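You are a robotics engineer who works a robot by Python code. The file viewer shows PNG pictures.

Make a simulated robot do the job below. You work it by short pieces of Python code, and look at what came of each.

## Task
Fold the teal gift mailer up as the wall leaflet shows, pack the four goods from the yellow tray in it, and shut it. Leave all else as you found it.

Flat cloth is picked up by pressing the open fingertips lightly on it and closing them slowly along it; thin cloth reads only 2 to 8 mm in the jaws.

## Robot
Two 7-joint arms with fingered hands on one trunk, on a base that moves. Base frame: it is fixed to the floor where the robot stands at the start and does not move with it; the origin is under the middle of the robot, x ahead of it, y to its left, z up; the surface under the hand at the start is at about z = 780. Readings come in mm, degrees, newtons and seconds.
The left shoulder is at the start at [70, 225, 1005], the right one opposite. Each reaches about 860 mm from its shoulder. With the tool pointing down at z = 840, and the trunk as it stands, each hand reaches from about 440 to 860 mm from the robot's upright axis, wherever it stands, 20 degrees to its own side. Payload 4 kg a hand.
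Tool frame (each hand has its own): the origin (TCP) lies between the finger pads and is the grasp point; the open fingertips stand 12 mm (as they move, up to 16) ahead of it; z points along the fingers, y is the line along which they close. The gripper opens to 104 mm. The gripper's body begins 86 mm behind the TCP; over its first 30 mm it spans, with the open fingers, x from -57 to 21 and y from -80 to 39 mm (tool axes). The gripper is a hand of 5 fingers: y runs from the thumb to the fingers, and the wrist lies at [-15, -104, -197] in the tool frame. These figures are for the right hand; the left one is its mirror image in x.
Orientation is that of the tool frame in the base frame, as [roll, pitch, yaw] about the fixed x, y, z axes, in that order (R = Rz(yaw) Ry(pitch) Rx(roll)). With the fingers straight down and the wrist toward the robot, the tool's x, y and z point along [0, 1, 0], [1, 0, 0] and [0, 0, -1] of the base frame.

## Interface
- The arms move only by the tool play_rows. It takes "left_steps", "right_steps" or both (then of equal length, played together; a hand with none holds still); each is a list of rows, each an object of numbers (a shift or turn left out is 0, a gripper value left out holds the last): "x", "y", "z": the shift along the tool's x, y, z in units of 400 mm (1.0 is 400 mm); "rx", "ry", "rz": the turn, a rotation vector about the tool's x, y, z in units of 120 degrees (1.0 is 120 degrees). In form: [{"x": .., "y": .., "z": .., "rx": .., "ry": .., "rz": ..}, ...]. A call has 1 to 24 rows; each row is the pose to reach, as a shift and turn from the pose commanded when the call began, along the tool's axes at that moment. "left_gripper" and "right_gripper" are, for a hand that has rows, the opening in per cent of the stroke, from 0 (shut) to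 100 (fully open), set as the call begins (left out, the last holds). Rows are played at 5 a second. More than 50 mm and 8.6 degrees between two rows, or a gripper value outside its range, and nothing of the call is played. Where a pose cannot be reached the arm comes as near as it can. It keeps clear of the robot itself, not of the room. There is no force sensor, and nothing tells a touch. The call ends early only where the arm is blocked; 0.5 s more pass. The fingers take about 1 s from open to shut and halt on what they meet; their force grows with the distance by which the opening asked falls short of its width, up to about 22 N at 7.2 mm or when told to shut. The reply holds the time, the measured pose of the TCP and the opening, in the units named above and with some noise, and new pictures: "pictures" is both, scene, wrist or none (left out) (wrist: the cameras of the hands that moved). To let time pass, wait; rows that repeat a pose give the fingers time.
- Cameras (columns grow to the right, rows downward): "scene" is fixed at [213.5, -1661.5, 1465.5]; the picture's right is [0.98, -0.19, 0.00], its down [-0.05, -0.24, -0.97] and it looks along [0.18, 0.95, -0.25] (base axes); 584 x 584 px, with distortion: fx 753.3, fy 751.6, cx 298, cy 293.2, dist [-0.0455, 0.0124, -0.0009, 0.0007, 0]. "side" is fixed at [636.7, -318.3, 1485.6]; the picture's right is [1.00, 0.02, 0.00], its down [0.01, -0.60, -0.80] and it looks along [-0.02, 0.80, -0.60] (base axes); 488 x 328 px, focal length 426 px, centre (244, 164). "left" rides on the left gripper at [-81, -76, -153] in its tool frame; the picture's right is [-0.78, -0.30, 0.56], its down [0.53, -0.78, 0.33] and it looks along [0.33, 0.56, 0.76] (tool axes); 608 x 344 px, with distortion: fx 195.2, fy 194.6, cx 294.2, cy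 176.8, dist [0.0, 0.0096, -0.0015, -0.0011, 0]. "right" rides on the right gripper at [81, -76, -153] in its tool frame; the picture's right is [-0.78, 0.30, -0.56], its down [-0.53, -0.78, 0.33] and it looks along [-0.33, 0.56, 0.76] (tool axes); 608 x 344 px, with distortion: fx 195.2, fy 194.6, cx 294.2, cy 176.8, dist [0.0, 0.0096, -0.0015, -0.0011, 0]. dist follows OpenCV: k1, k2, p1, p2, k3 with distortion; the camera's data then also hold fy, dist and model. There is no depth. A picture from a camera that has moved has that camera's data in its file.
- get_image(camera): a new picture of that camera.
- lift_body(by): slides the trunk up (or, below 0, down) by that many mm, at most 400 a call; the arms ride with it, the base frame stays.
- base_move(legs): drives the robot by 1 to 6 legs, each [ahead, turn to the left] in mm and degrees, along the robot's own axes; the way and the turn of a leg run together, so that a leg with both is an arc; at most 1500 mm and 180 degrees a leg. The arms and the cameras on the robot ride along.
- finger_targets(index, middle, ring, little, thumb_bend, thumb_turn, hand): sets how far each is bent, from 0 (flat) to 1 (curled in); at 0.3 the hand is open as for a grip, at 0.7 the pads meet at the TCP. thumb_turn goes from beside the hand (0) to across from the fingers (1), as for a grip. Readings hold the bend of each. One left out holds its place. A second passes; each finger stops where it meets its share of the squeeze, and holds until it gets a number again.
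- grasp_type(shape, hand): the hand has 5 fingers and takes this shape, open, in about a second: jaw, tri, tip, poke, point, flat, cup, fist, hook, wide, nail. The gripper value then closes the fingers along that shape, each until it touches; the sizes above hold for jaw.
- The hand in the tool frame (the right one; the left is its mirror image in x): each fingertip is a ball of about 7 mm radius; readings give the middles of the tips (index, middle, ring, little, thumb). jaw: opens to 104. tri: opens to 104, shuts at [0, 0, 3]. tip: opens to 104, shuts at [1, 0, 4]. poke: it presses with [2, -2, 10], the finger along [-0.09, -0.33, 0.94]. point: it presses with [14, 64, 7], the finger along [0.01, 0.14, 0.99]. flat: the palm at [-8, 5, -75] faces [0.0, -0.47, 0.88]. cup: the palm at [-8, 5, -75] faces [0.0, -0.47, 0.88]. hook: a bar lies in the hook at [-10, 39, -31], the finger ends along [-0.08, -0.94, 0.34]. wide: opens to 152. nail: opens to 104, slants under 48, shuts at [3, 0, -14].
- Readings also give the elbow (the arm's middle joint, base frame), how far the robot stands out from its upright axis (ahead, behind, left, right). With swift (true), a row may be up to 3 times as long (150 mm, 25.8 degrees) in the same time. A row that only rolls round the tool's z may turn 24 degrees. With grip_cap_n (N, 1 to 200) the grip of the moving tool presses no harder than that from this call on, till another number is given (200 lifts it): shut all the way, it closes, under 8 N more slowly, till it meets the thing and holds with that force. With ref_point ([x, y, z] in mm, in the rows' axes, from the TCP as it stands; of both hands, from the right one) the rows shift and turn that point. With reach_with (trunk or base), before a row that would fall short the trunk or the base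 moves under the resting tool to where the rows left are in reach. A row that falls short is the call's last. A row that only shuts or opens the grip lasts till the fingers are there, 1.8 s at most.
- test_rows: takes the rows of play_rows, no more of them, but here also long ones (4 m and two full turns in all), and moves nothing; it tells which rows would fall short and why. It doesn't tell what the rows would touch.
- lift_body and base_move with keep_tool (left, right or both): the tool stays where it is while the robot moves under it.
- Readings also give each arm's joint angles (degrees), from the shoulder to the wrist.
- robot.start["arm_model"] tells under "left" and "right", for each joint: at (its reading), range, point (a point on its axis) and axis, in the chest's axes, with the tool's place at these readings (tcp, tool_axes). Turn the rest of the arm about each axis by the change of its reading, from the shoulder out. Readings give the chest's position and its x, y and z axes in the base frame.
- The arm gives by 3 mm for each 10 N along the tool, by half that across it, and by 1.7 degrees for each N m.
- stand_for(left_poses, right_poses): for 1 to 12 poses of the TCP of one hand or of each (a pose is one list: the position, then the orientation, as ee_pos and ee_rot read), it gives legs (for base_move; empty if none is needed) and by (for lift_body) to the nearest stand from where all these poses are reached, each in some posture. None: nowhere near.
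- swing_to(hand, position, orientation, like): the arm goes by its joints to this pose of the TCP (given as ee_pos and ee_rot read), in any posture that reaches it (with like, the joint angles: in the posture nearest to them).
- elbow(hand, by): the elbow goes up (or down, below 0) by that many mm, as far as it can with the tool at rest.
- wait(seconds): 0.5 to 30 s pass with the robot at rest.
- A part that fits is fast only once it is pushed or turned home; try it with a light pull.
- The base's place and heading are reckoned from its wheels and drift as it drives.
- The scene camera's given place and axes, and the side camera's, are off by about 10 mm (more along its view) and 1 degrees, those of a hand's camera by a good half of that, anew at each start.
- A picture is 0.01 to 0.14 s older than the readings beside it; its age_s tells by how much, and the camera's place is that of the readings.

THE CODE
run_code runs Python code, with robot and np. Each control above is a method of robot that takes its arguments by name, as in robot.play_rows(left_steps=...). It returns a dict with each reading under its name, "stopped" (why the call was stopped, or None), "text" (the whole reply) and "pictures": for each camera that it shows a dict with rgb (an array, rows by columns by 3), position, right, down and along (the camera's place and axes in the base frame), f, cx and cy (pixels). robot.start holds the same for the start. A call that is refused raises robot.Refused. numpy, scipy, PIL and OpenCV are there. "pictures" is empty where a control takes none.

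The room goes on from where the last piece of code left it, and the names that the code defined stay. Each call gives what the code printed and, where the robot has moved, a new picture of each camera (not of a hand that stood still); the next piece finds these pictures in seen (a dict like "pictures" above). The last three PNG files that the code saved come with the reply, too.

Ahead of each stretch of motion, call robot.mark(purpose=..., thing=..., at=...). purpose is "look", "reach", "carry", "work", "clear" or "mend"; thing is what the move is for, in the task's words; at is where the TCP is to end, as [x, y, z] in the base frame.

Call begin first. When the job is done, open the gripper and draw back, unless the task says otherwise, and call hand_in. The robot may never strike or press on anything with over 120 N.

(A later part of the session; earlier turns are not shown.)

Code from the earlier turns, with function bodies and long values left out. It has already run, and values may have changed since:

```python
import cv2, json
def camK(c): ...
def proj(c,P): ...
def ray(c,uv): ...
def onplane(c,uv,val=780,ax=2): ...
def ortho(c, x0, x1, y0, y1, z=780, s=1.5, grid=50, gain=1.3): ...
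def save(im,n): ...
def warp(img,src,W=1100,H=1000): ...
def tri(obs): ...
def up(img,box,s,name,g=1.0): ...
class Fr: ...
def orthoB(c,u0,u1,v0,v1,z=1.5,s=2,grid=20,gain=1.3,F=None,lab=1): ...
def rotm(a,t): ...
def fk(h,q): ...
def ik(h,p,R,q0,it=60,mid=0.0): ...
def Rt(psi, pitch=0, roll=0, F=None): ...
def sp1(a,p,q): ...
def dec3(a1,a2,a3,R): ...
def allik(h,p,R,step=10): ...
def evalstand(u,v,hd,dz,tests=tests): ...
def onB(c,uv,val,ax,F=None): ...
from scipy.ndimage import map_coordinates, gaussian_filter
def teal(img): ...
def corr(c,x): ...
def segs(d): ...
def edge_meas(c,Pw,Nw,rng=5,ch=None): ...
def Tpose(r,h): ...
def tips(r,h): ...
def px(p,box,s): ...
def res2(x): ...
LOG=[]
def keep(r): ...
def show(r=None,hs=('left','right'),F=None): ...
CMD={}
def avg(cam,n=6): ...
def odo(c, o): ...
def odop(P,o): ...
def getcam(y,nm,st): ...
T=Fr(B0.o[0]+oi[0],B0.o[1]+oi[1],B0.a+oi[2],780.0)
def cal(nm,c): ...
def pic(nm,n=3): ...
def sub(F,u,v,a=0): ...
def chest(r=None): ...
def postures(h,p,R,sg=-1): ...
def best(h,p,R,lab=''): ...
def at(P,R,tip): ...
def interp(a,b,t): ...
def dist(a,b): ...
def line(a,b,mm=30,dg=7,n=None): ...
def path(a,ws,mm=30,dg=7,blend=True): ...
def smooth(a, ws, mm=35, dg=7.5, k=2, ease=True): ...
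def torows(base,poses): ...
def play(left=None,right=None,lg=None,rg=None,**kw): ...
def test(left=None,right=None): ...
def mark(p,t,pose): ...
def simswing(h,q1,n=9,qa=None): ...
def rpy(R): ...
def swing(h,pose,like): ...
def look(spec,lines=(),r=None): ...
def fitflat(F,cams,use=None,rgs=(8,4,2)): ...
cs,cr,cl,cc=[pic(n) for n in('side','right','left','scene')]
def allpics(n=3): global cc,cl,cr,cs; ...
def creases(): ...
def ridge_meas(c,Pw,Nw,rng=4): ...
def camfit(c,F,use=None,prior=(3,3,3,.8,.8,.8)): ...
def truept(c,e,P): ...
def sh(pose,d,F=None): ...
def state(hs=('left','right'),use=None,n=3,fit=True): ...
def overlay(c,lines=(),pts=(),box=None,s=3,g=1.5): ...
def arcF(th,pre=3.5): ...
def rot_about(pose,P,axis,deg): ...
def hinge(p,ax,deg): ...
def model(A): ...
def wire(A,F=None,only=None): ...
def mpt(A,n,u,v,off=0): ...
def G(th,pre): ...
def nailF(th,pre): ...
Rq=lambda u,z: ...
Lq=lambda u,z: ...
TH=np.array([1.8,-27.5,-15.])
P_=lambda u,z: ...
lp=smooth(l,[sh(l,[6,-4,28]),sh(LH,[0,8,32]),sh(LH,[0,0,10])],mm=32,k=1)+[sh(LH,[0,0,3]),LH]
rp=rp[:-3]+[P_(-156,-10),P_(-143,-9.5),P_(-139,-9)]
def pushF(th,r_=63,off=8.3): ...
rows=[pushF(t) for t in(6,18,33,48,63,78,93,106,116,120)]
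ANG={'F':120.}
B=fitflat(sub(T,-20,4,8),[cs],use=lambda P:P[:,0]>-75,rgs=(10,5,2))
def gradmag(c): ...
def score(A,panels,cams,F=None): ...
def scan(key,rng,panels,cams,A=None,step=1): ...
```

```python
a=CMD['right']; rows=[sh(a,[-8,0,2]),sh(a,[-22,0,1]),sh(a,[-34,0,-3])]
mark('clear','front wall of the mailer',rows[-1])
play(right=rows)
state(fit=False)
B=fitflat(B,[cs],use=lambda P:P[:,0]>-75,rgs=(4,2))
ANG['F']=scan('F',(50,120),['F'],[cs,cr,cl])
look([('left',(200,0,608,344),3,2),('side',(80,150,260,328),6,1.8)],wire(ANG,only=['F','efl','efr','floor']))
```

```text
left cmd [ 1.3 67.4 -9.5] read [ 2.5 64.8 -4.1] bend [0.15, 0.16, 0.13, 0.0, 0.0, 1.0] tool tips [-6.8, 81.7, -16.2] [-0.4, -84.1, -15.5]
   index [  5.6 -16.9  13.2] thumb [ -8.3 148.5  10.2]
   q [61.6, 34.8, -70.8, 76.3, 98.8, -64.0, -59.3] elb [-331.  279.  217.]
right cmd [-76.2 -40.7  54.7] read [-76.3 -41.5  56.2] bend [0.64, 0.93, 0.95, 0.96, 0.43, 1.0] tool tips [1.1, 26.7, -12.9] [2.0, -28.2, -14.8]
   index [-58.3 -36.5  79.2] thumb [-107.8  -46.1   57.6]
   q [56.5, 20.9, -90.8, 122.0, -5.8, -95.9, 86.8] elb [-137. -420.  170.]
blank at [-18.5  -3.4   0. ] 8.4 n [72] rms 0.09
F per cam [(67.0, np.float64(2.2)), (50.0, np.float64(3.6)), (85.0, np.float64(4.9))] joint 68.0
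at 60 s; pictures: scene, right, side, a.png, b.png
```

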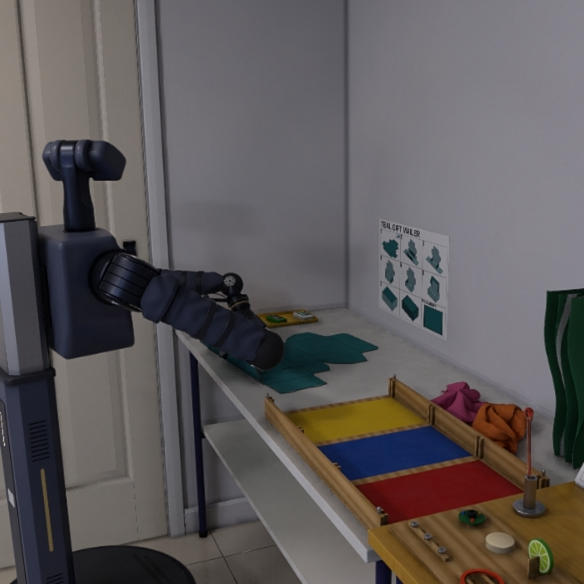

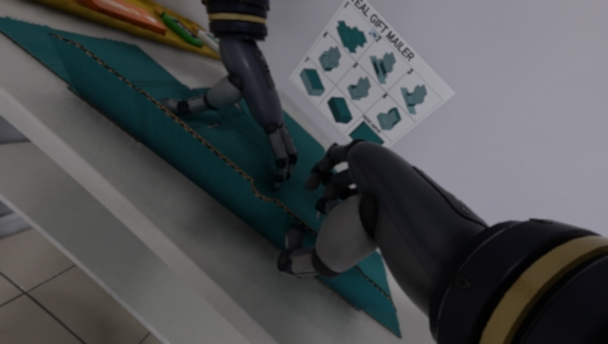

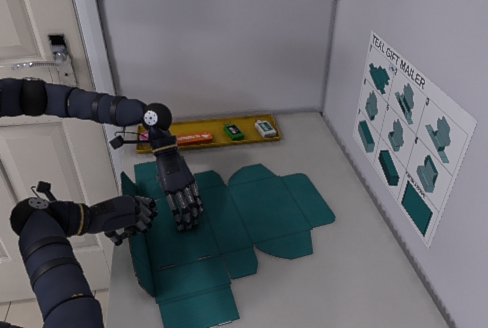

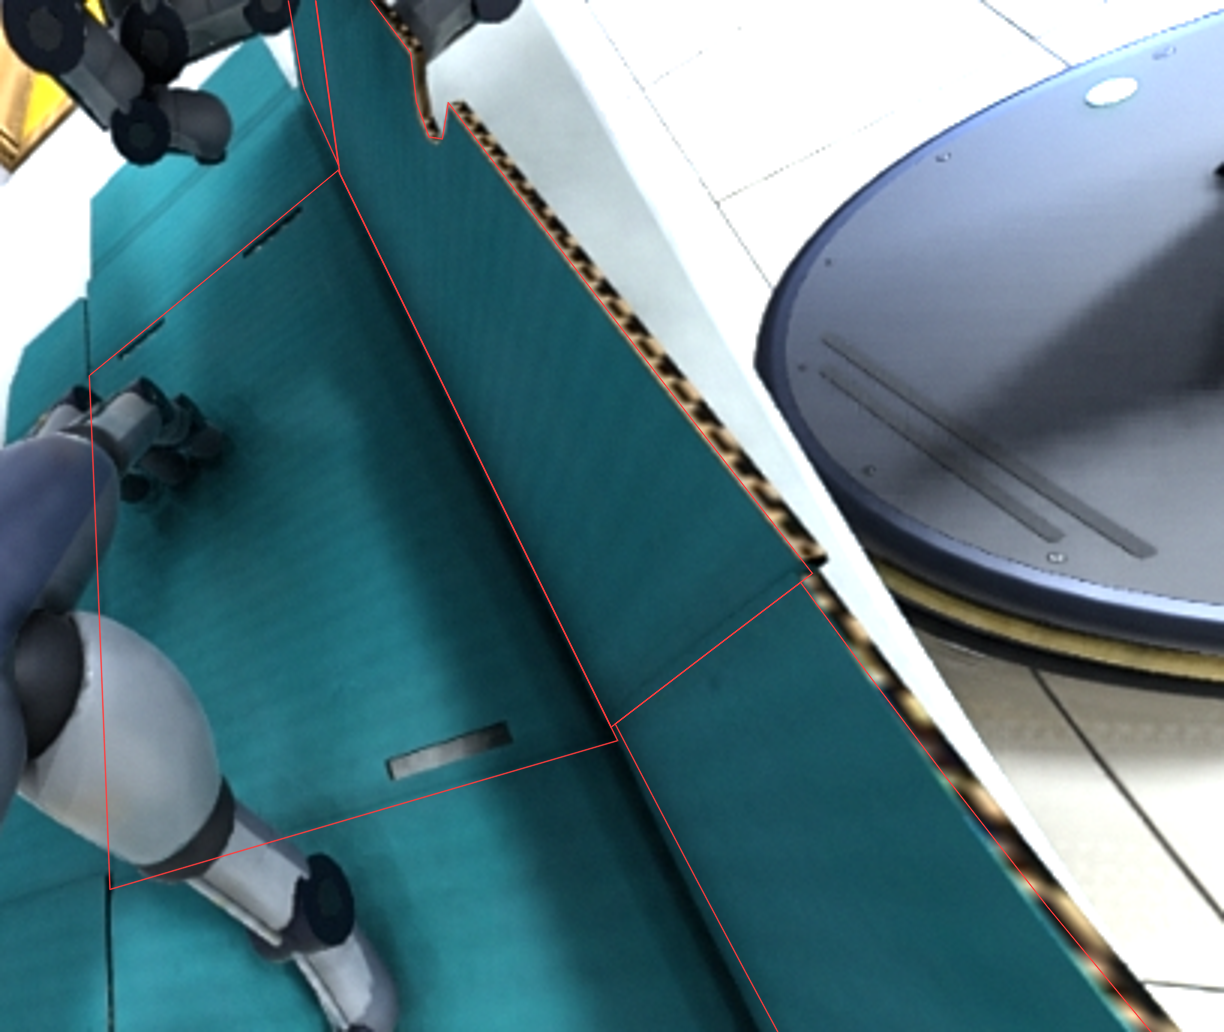

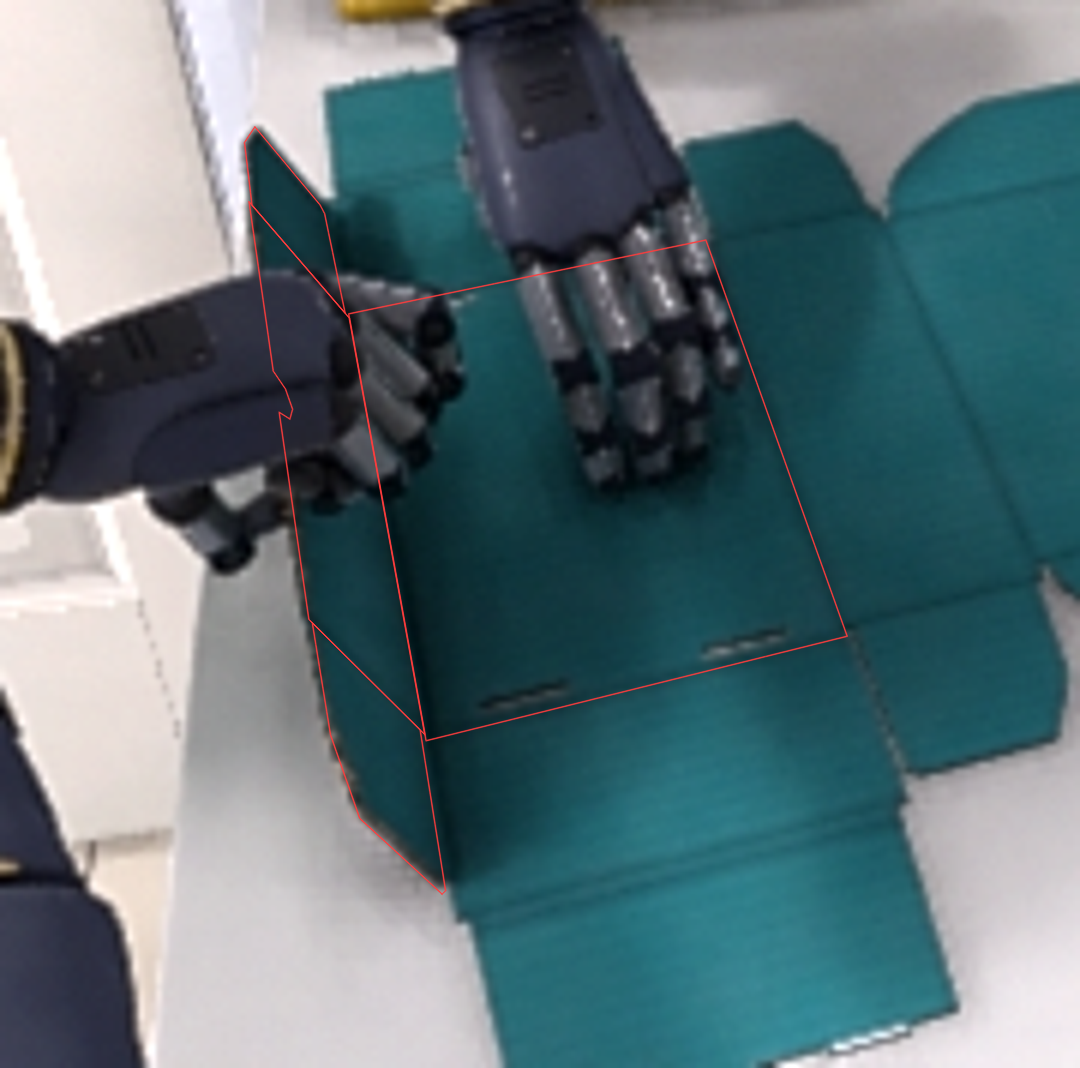

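```python
Rr=CMD['right'][1]; vv=-40
rows=[pushF(t) for t in(58,48,40)]
mark('clear','front wall of the mailer',rows[-1])
play(right=rows)
state(fit=False)
ANG['F']=scan('F',(20,80),['F','efl','efr'],[cs,cr,cl])
look([('left',(200,0,608,344),3,2),('side',(80,150,260,328),6,1.8)],wire(ANG,only=['F','efl','efr','floor']))
```

```text
left cmd [ 1.3 67.4 -9.5] read [ 3.9 64.3 -6. ] bend [0.15, 0.16, 0.13, 0.0, 0.0, 1.0] tool tips [-6.8, 81.7, -16.2] [0.3, -82.6, -15.9]
   index [  6.6 -17.4  11.4] thumb [ -5.6 146.6   8.6]
   q [61.6, 34.8, -70.7, 76.3, 98.9, -64.1, -59.5] elb [-331.  279.  217.]
right cmd [-97.3 -35.2  33.2] read [-98.4 -34.7  33.8] bend [0.64, 0.93, 0.95, 0.96, 0.43, 1.0] tool tips [1.1, 26.7, -12.9] [2.2, -28.5, -14.8]
   index [-80.3 -29.6  56.8] thumb [-130.2  -39.2   35.2]
   q [53.4, 19.4, -93.6, 121.9, -10.0, -97.7, 88.3] elb [-148. -411.  153.]
F per cam [(49.0, np.float64(3.4)), (38.0, np.float64(3.0)), (49.0, np.float64(3.3))] joint 49.0
at 61 s; pictures: scene, right, side, a.png, b.png
```

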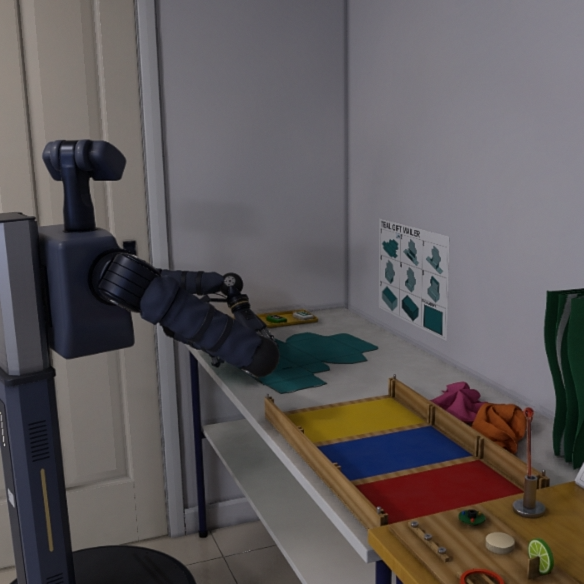

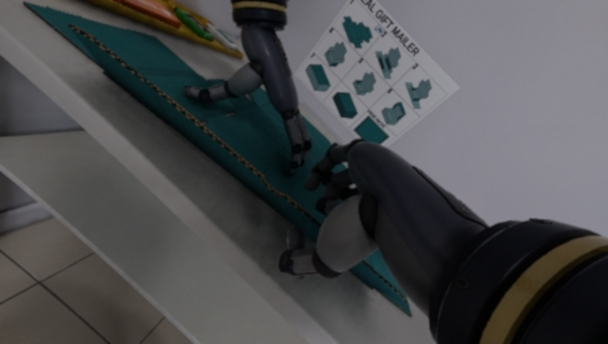

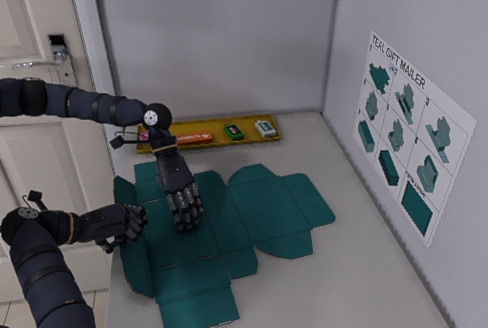

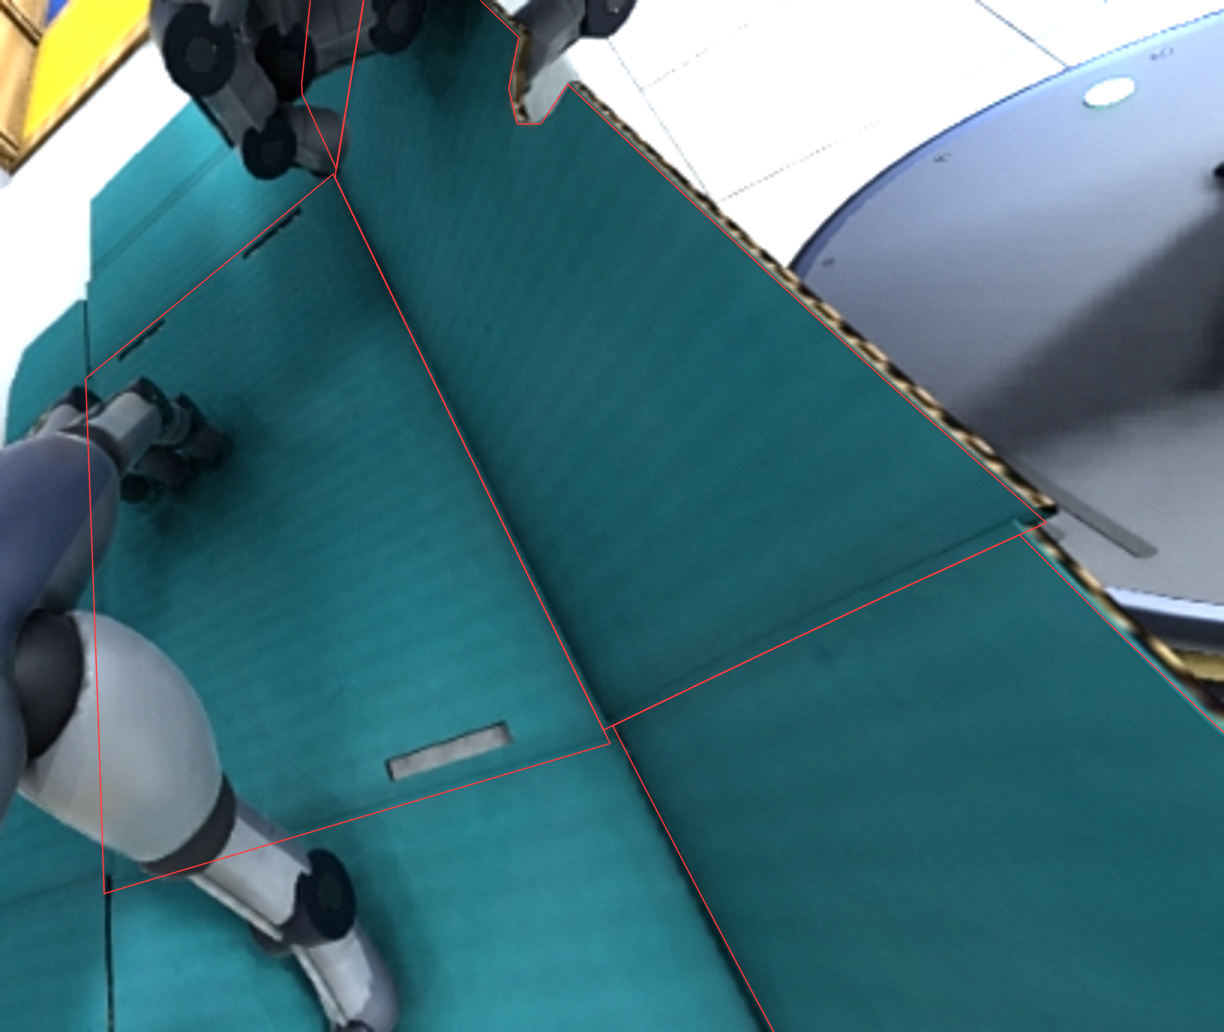

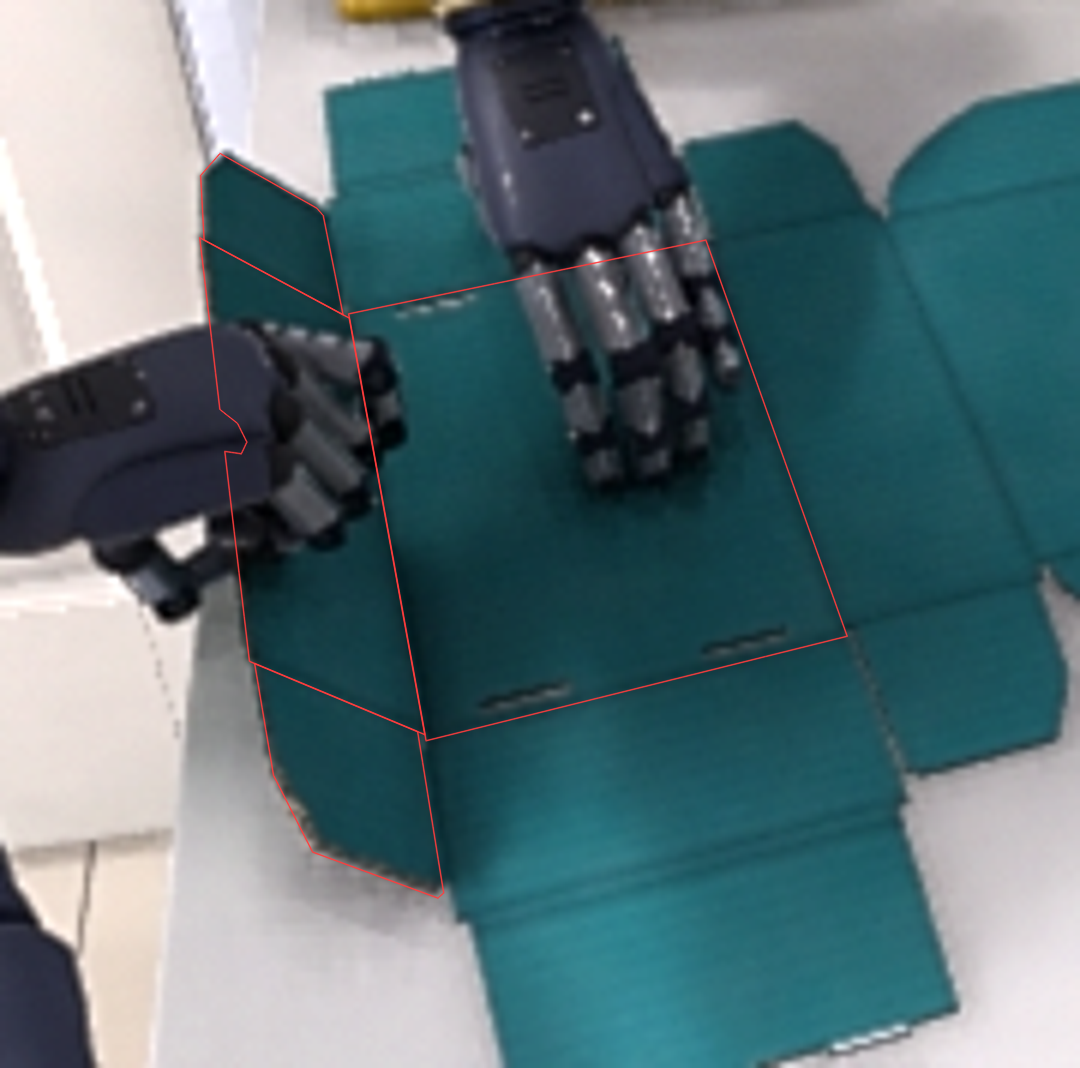

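```python
l=CMD['left']; LH=(B.w([38,42,-12.5]),Rt(-83,-1,F=B))
lp=smooth(l,[sh(l,[3,-2,16]),sh(LH,[-3,2,18]),sh(LH,[0,0,6])],mm=20,k=1)+[LH,LH]
def pushF(th,vv,pit,psi=10,r_=63,off=8.3):
    t=np.radians(th); return at(B.w([-74.7-r_*np.cos(t)-off*np.sin(t),vv,1+r_*np.sin(t)-off*np.cos(t)]),Rt(psi,pit,F=B),TH)
rp=line(CMD['right'],pushF(42,-76,24),n=len(lp))
ths=[54,68,82,96,110,123,135,143,147]
rp+=[pushF(t,-76,np.interp(t,[50,135],[24,5])) for t in ths]
test(left=lp,right=rp)
mark('work','front wall of the mailer',rp[-1])
play(left=lp,right=rp)
state(fit=False); show()
B=fitflat(B,[cs],use=lambda P:P[:,0]>-75,rgs=(8,4,2))
ANG['F']=scan('F',(115,165),['F','efl','efr'],[cs,cr,cl])
look([('left',(200,0,608,344),3,2),('side',(80,150,260,328),6,1.8)],wire(ANG,only=['F','efl','efr','floor']))
```

```text
every row is in reach
left fingertips at the last pose, as now bent (base frame): [[513.0, 353.0, 781.0], [529.0, 360.0, 779.0], [545.0, 366.0, 783.0], [559.0, 380.0, 804.0], [446.0, 503.0, 785.0]]
right fingertips at the last pose, as now bent (base frame): [[509.0, 323.0, 825.0], [484.0, 297.0, 856.0], [489.0, 281.0, 864.0], [493.0, 271.0, 870.0], [461.0, 296.0, 822.0]]
left cmd [ 38.   42.  -12.5] read [37.5 39.2 -5.7] bend [0.14, 0.15, 0.13, 0.0, 0.0, 1.0] tool tips [-6.9, 82.4, -14.2] [0.0, -83.2, -15.2]
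   index [ 41.2 -43.3   9.1] thumb [ 26.4 121.7   8.8]
   q [63.8, 26.6, -70.5, 65.4, 98.0, -65.2, -61.3] elb [-297.  239.  219.]
right cmd [  2.2 -72.8  29.7] read [ -1.7 -72.5  35.5] bend [0.64, 0.93, 0.95, 0.96, 0.43, 1.0] tool tips [1.1, 26.7, -12.9] [1.6, -28.1, -16.0]
   index [ 23.2 -66.9  50.7] thumb [-30.9 -76.2  48.9]
   q [60.9, 24.8, -78.3, 106.2, 24.4, -83.0, 73.5] elb [-123. -440.  203.]
t 64.4 stopped None
left tcp [37.5 39.2 -5.7] lag [-0.5 -2.8  6.8] rot [-1.4 -0.9  0.5] grip 152.0 bend [0.14, 0.15, 0.13, 0.0, 0.0, 1.0] 
   tips [[41.2, -43.3, 9.1], [59.7, -42.5, 8.3], [75.3, -40.0, 13.0], [92.2, -31.4, 33.2], [26.4, 121.7, 8.8]] 
   q [63.8, 26.6, -70.5, 65.4, 98.0, -65.2, -61.3] elb [-240.  281.  219.]
right tcp [ -1.7 -72.5  35.5] lag [-3.9  0.3  5.8] rot [ 0.3 -0.   0.3] grip 40.4 bend [0.64, 0.93, 0.95, 0.96, 0.43, 1.0] 
   tips [[23.2, -66.9, 50.7], [-8.3, -83.1, 81.6], [-8.6, -99.8, 89.0], [-7.8, -110.9, 95.3], [-30.9, -76.2, 48.9]] 
   q [60.9, 24.8, -78.3, 106.2, 24.4, -83.0, 73.5] elb [-167. -416.  203.]
blank at [-13.4  -4.8   0. ] 10.04 n [66] rms 0.12
F per cam [(138.0, np.float64(1.8)), (147.0, np.float64(1.8)), (135.0, np.float64(2.4))] joint 136.0
at 64 s; pictures: scene, right, left, side, a.png, b.png
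```

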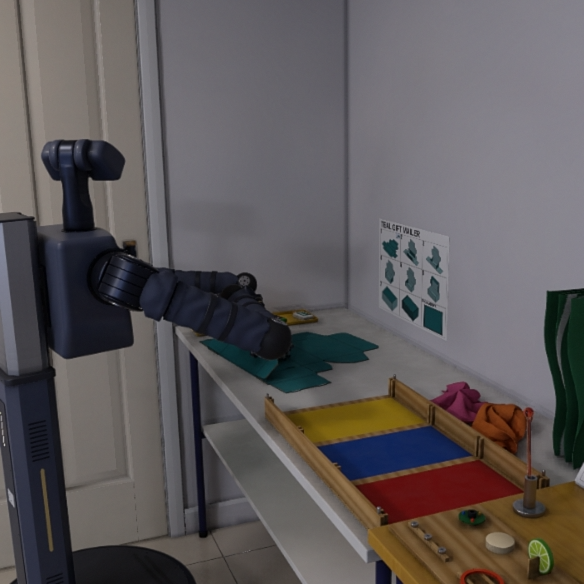

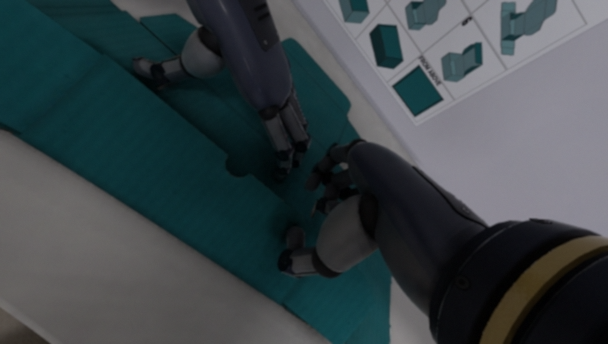

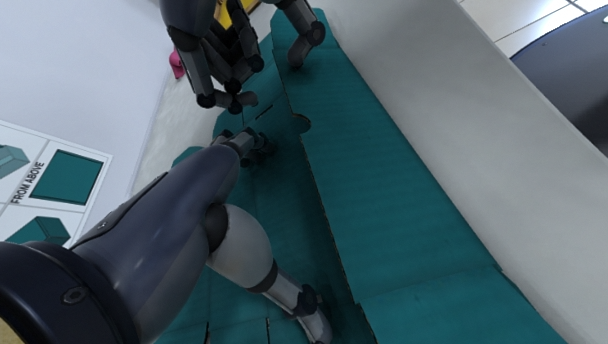

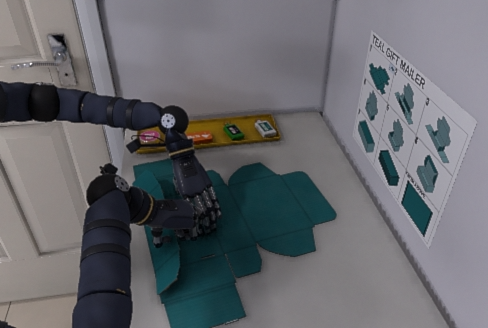

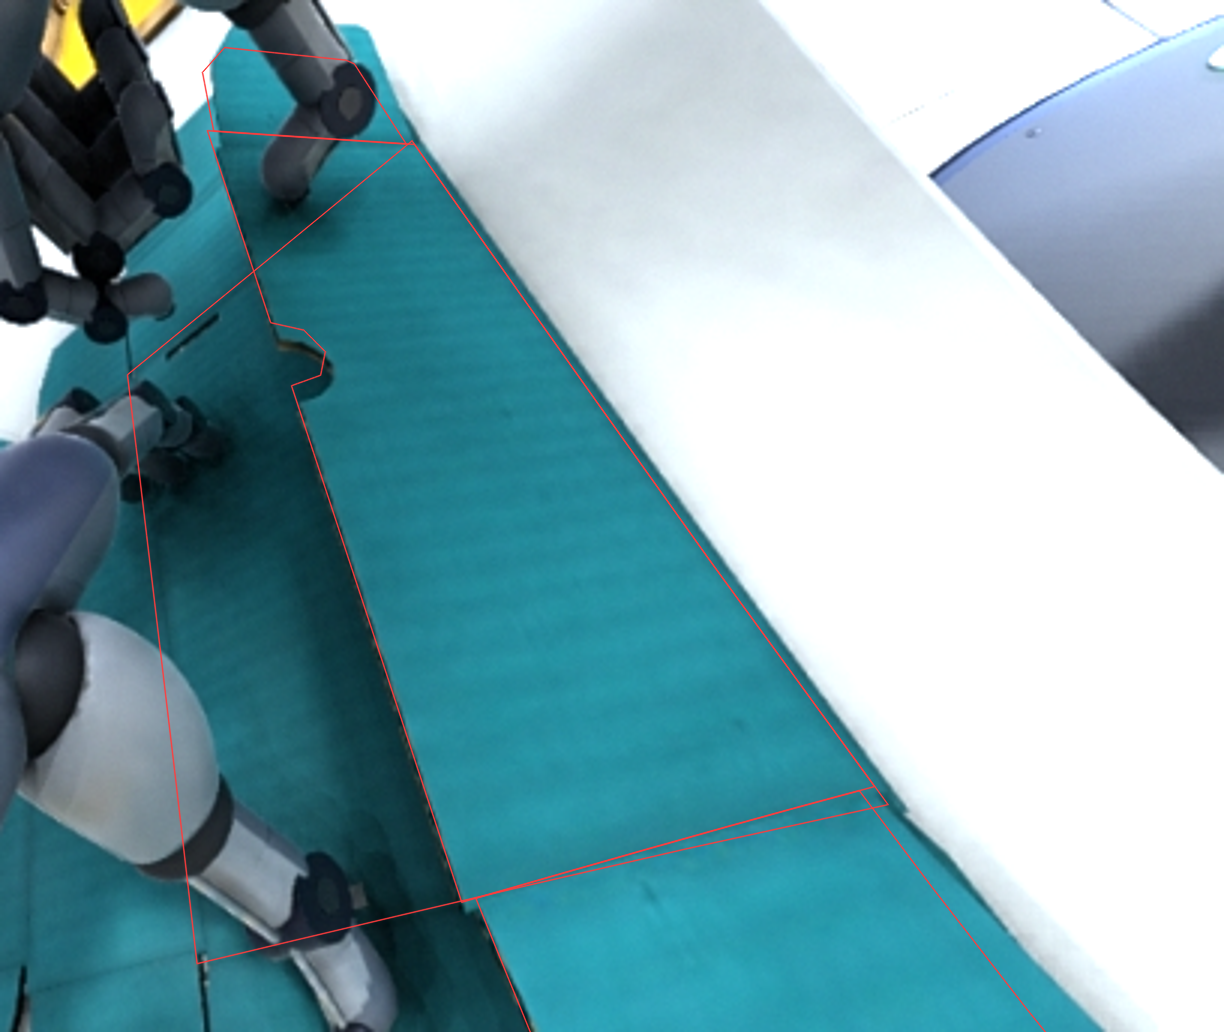

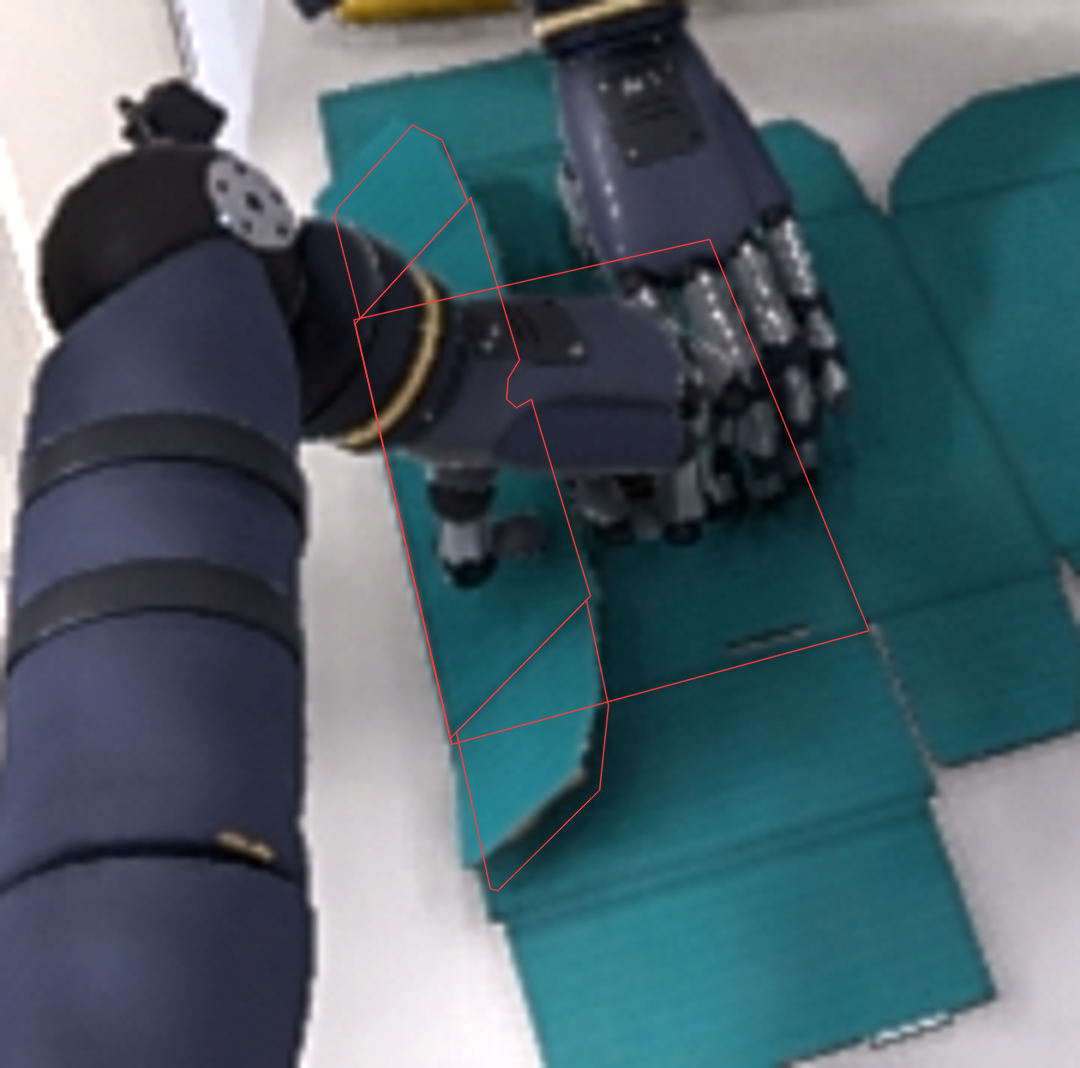

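```python
for l in LOG[-8:]: print(l['time_s'],l['chest position'],(T.R.T@np.array(l['chest axes'])[2]*1e4).round(1))
for k in('efl','efr'): ANG[k]=scan(k,(-40,10),[k],[cs,cr,cl])
look([('left',(240,0,400,140),7,2),('right',(0,0,420,344),3,2.5),('scene',(180,300,340,410),7,2.2)],wire(ANG,only=['F','efl','efr']))
```

```text
47.0 [-19.9, 95.0, 1126.6] [-1.7e+01 -3.8e+00  1.0e+04]
50.0 [-18.3, 96.2, 1126.7] [2.2e+00 6.0e-01 1.0e+04]
52.3 [-18.8, 96.0, 1126.3] [-3.1e+00 -4.0e-01  1.0e+04]
56.3 [-16.7, 95.5, 1125.4] [-1.e+01  9.e-01  1.e+04]
58.8 [-18.2, 94.9, 1125.6] [-1.06e+01 -7.10e+00  1.00e+04]
59.9 [-17.9, 94.0, 1124.1] [-6.8e+00 -3.8e+00  1.0e+04]
61.0 [-17.8, 93.9, 1124.1] [-5.1e+00 -5.1e+00  1.0e+04]
64.4 [-19.7, 93.7, 1125.9] [-2.49e+01 -7.40e+00  1.00e+04]
efl per cam [(-10.0, np.float64(2.4)), (7.0, np.float64(1.7)), (-14.0, np.float64(2.1))] joint -9.0
efr per cam [(-9.0, np.float64(2.2)), (-10.0, np.float64(2.4)), (-11.0, np.float64(1.9))] joint -10.0
at 64 s; pictures: a.png, b.png, c.png
```

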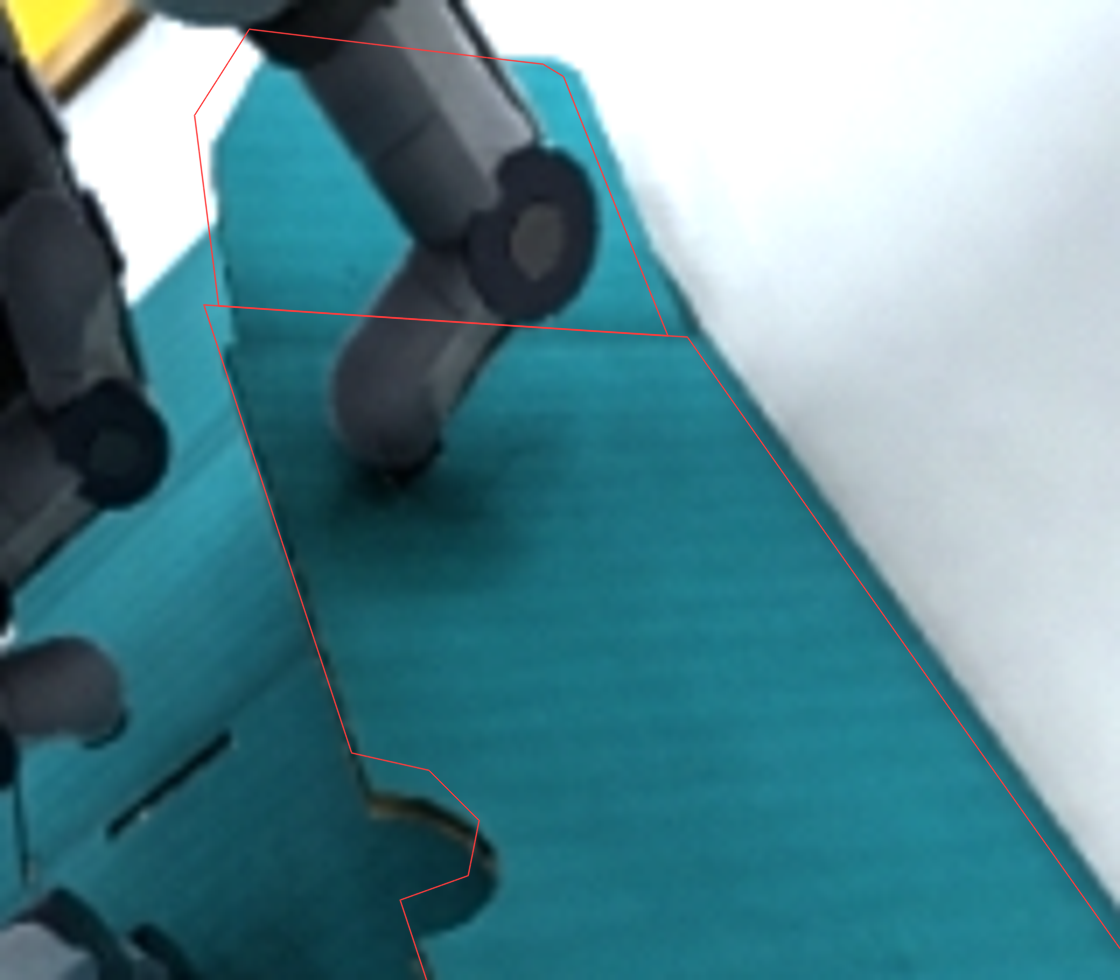

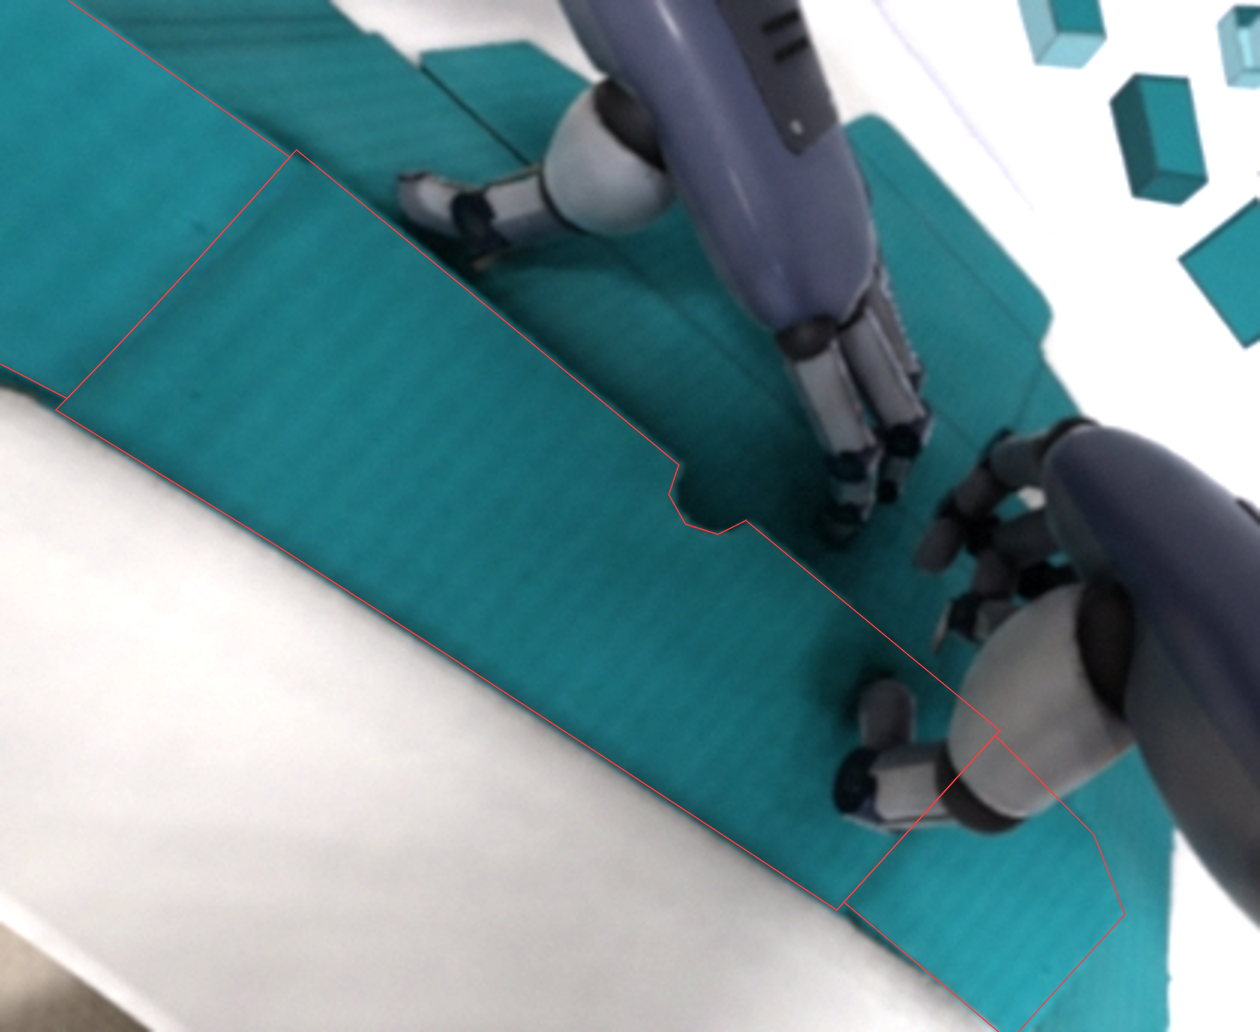

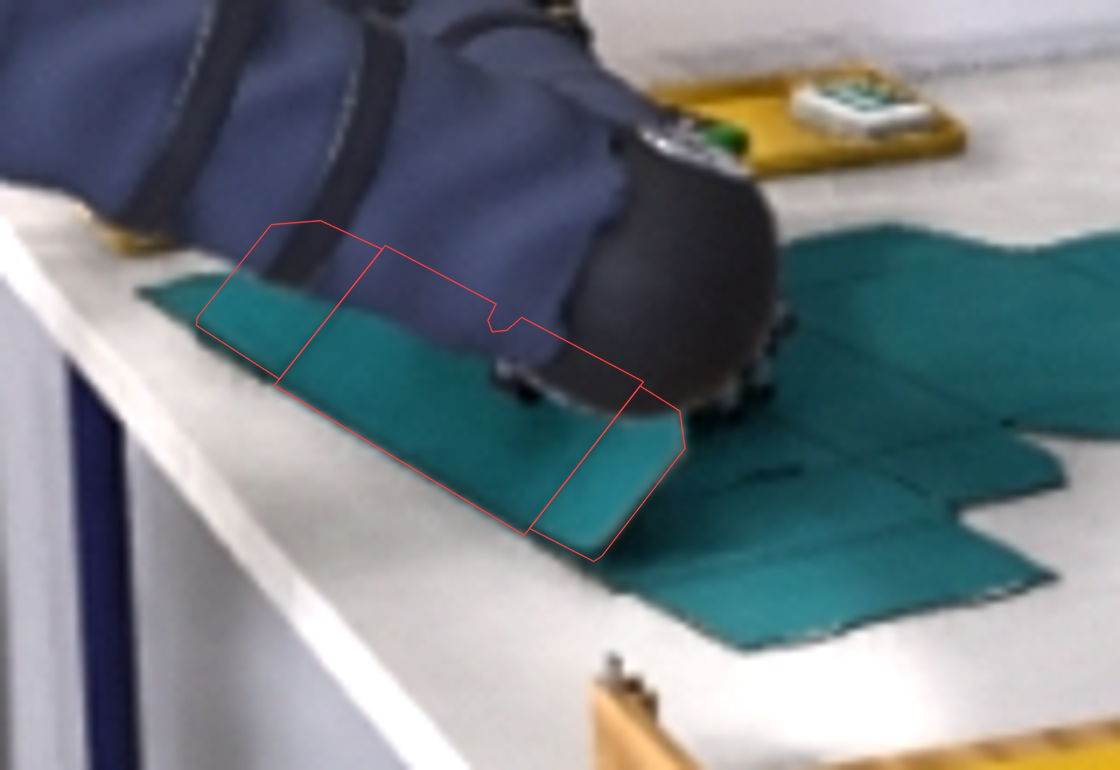

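```python
rp=[pushF(t,-72,np.interp(t,[60,135],[12,5])) for t in(128,112,96,80,66,58)]
mark('clear','front wall of the mailer',rp[-1])
play(right=rp)
state(fit=False)
B=fitflat(B,[cs],use=lambda P:P[:,0]>-75,rgs=(4,2))
ANG.update(efl=0,efr=0)
ANG['F']=scan('F',(55,105),['F','efl','efr'],[cs,cr,cl])
for k in('efl','efr'): ANG[k]=scan(k,(-30,20),[k],[cs,cr,cl])
look([('left',(200,0,608,344),3,2),('side',(80,150,260,328),6,1.8)],wire(ANG,only=['F','efl','efr','floor']))
```

```text
left cmd [ 34.4  43.2 -12.5] read [35.7 39.4 -3.9] bend [0.14, 0.16, 0.13, 0.0, 0.0, 1.0] tool tips [-6.9, 82.4, -14.2] [-0.3, -83.8, -15.2]
   index [ 37.1 -43.1  11.2] thumb [ 26.6 122.9  10.3]
   q [63.8, 26.7, -70.4, 65.6, 98.1, -65.1, -61.1] elb [-299.  244.  216.]
right cmd [-85.2 -68.6  41.1] read [-85.7 -68.3  41.9] bend [0.64, 0.93, 0.95, 0.96, 0.44, 1.0] tool tips [1.1, 26.7, -12.9] [1.7, -27.3, -14.8]
   index [-62.8 -63.3  60.2] thumb [-115.4  -71.7   50.6]
   q [57.6, 26.5, -84.8, 123.2, 11.1, -93.0, 83.3] elb [-137. -448.  182.]
blank at [-13.4  -4.7   0. ] 10.03 n [71] rms 0.1
F per cam [(70.0, np.float64(2.2)), (55.0, np.float64(2.8)), (98.0, np.float64(2.2))] joint 70.0
efl per cam [(-1.0, np.float64(3.1)), (-3.0, np.float64(2.8)), (0.0, np.float64(2.1))] joint -2.0
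efr per cam [(-1.0, np.float64(3.5)), (-4.0, np.float64(3.4)), (-2.0, np.float64(4.0))] joint -2.0
at 66 s; pictures: scene, right, side, a.png, b.png
```

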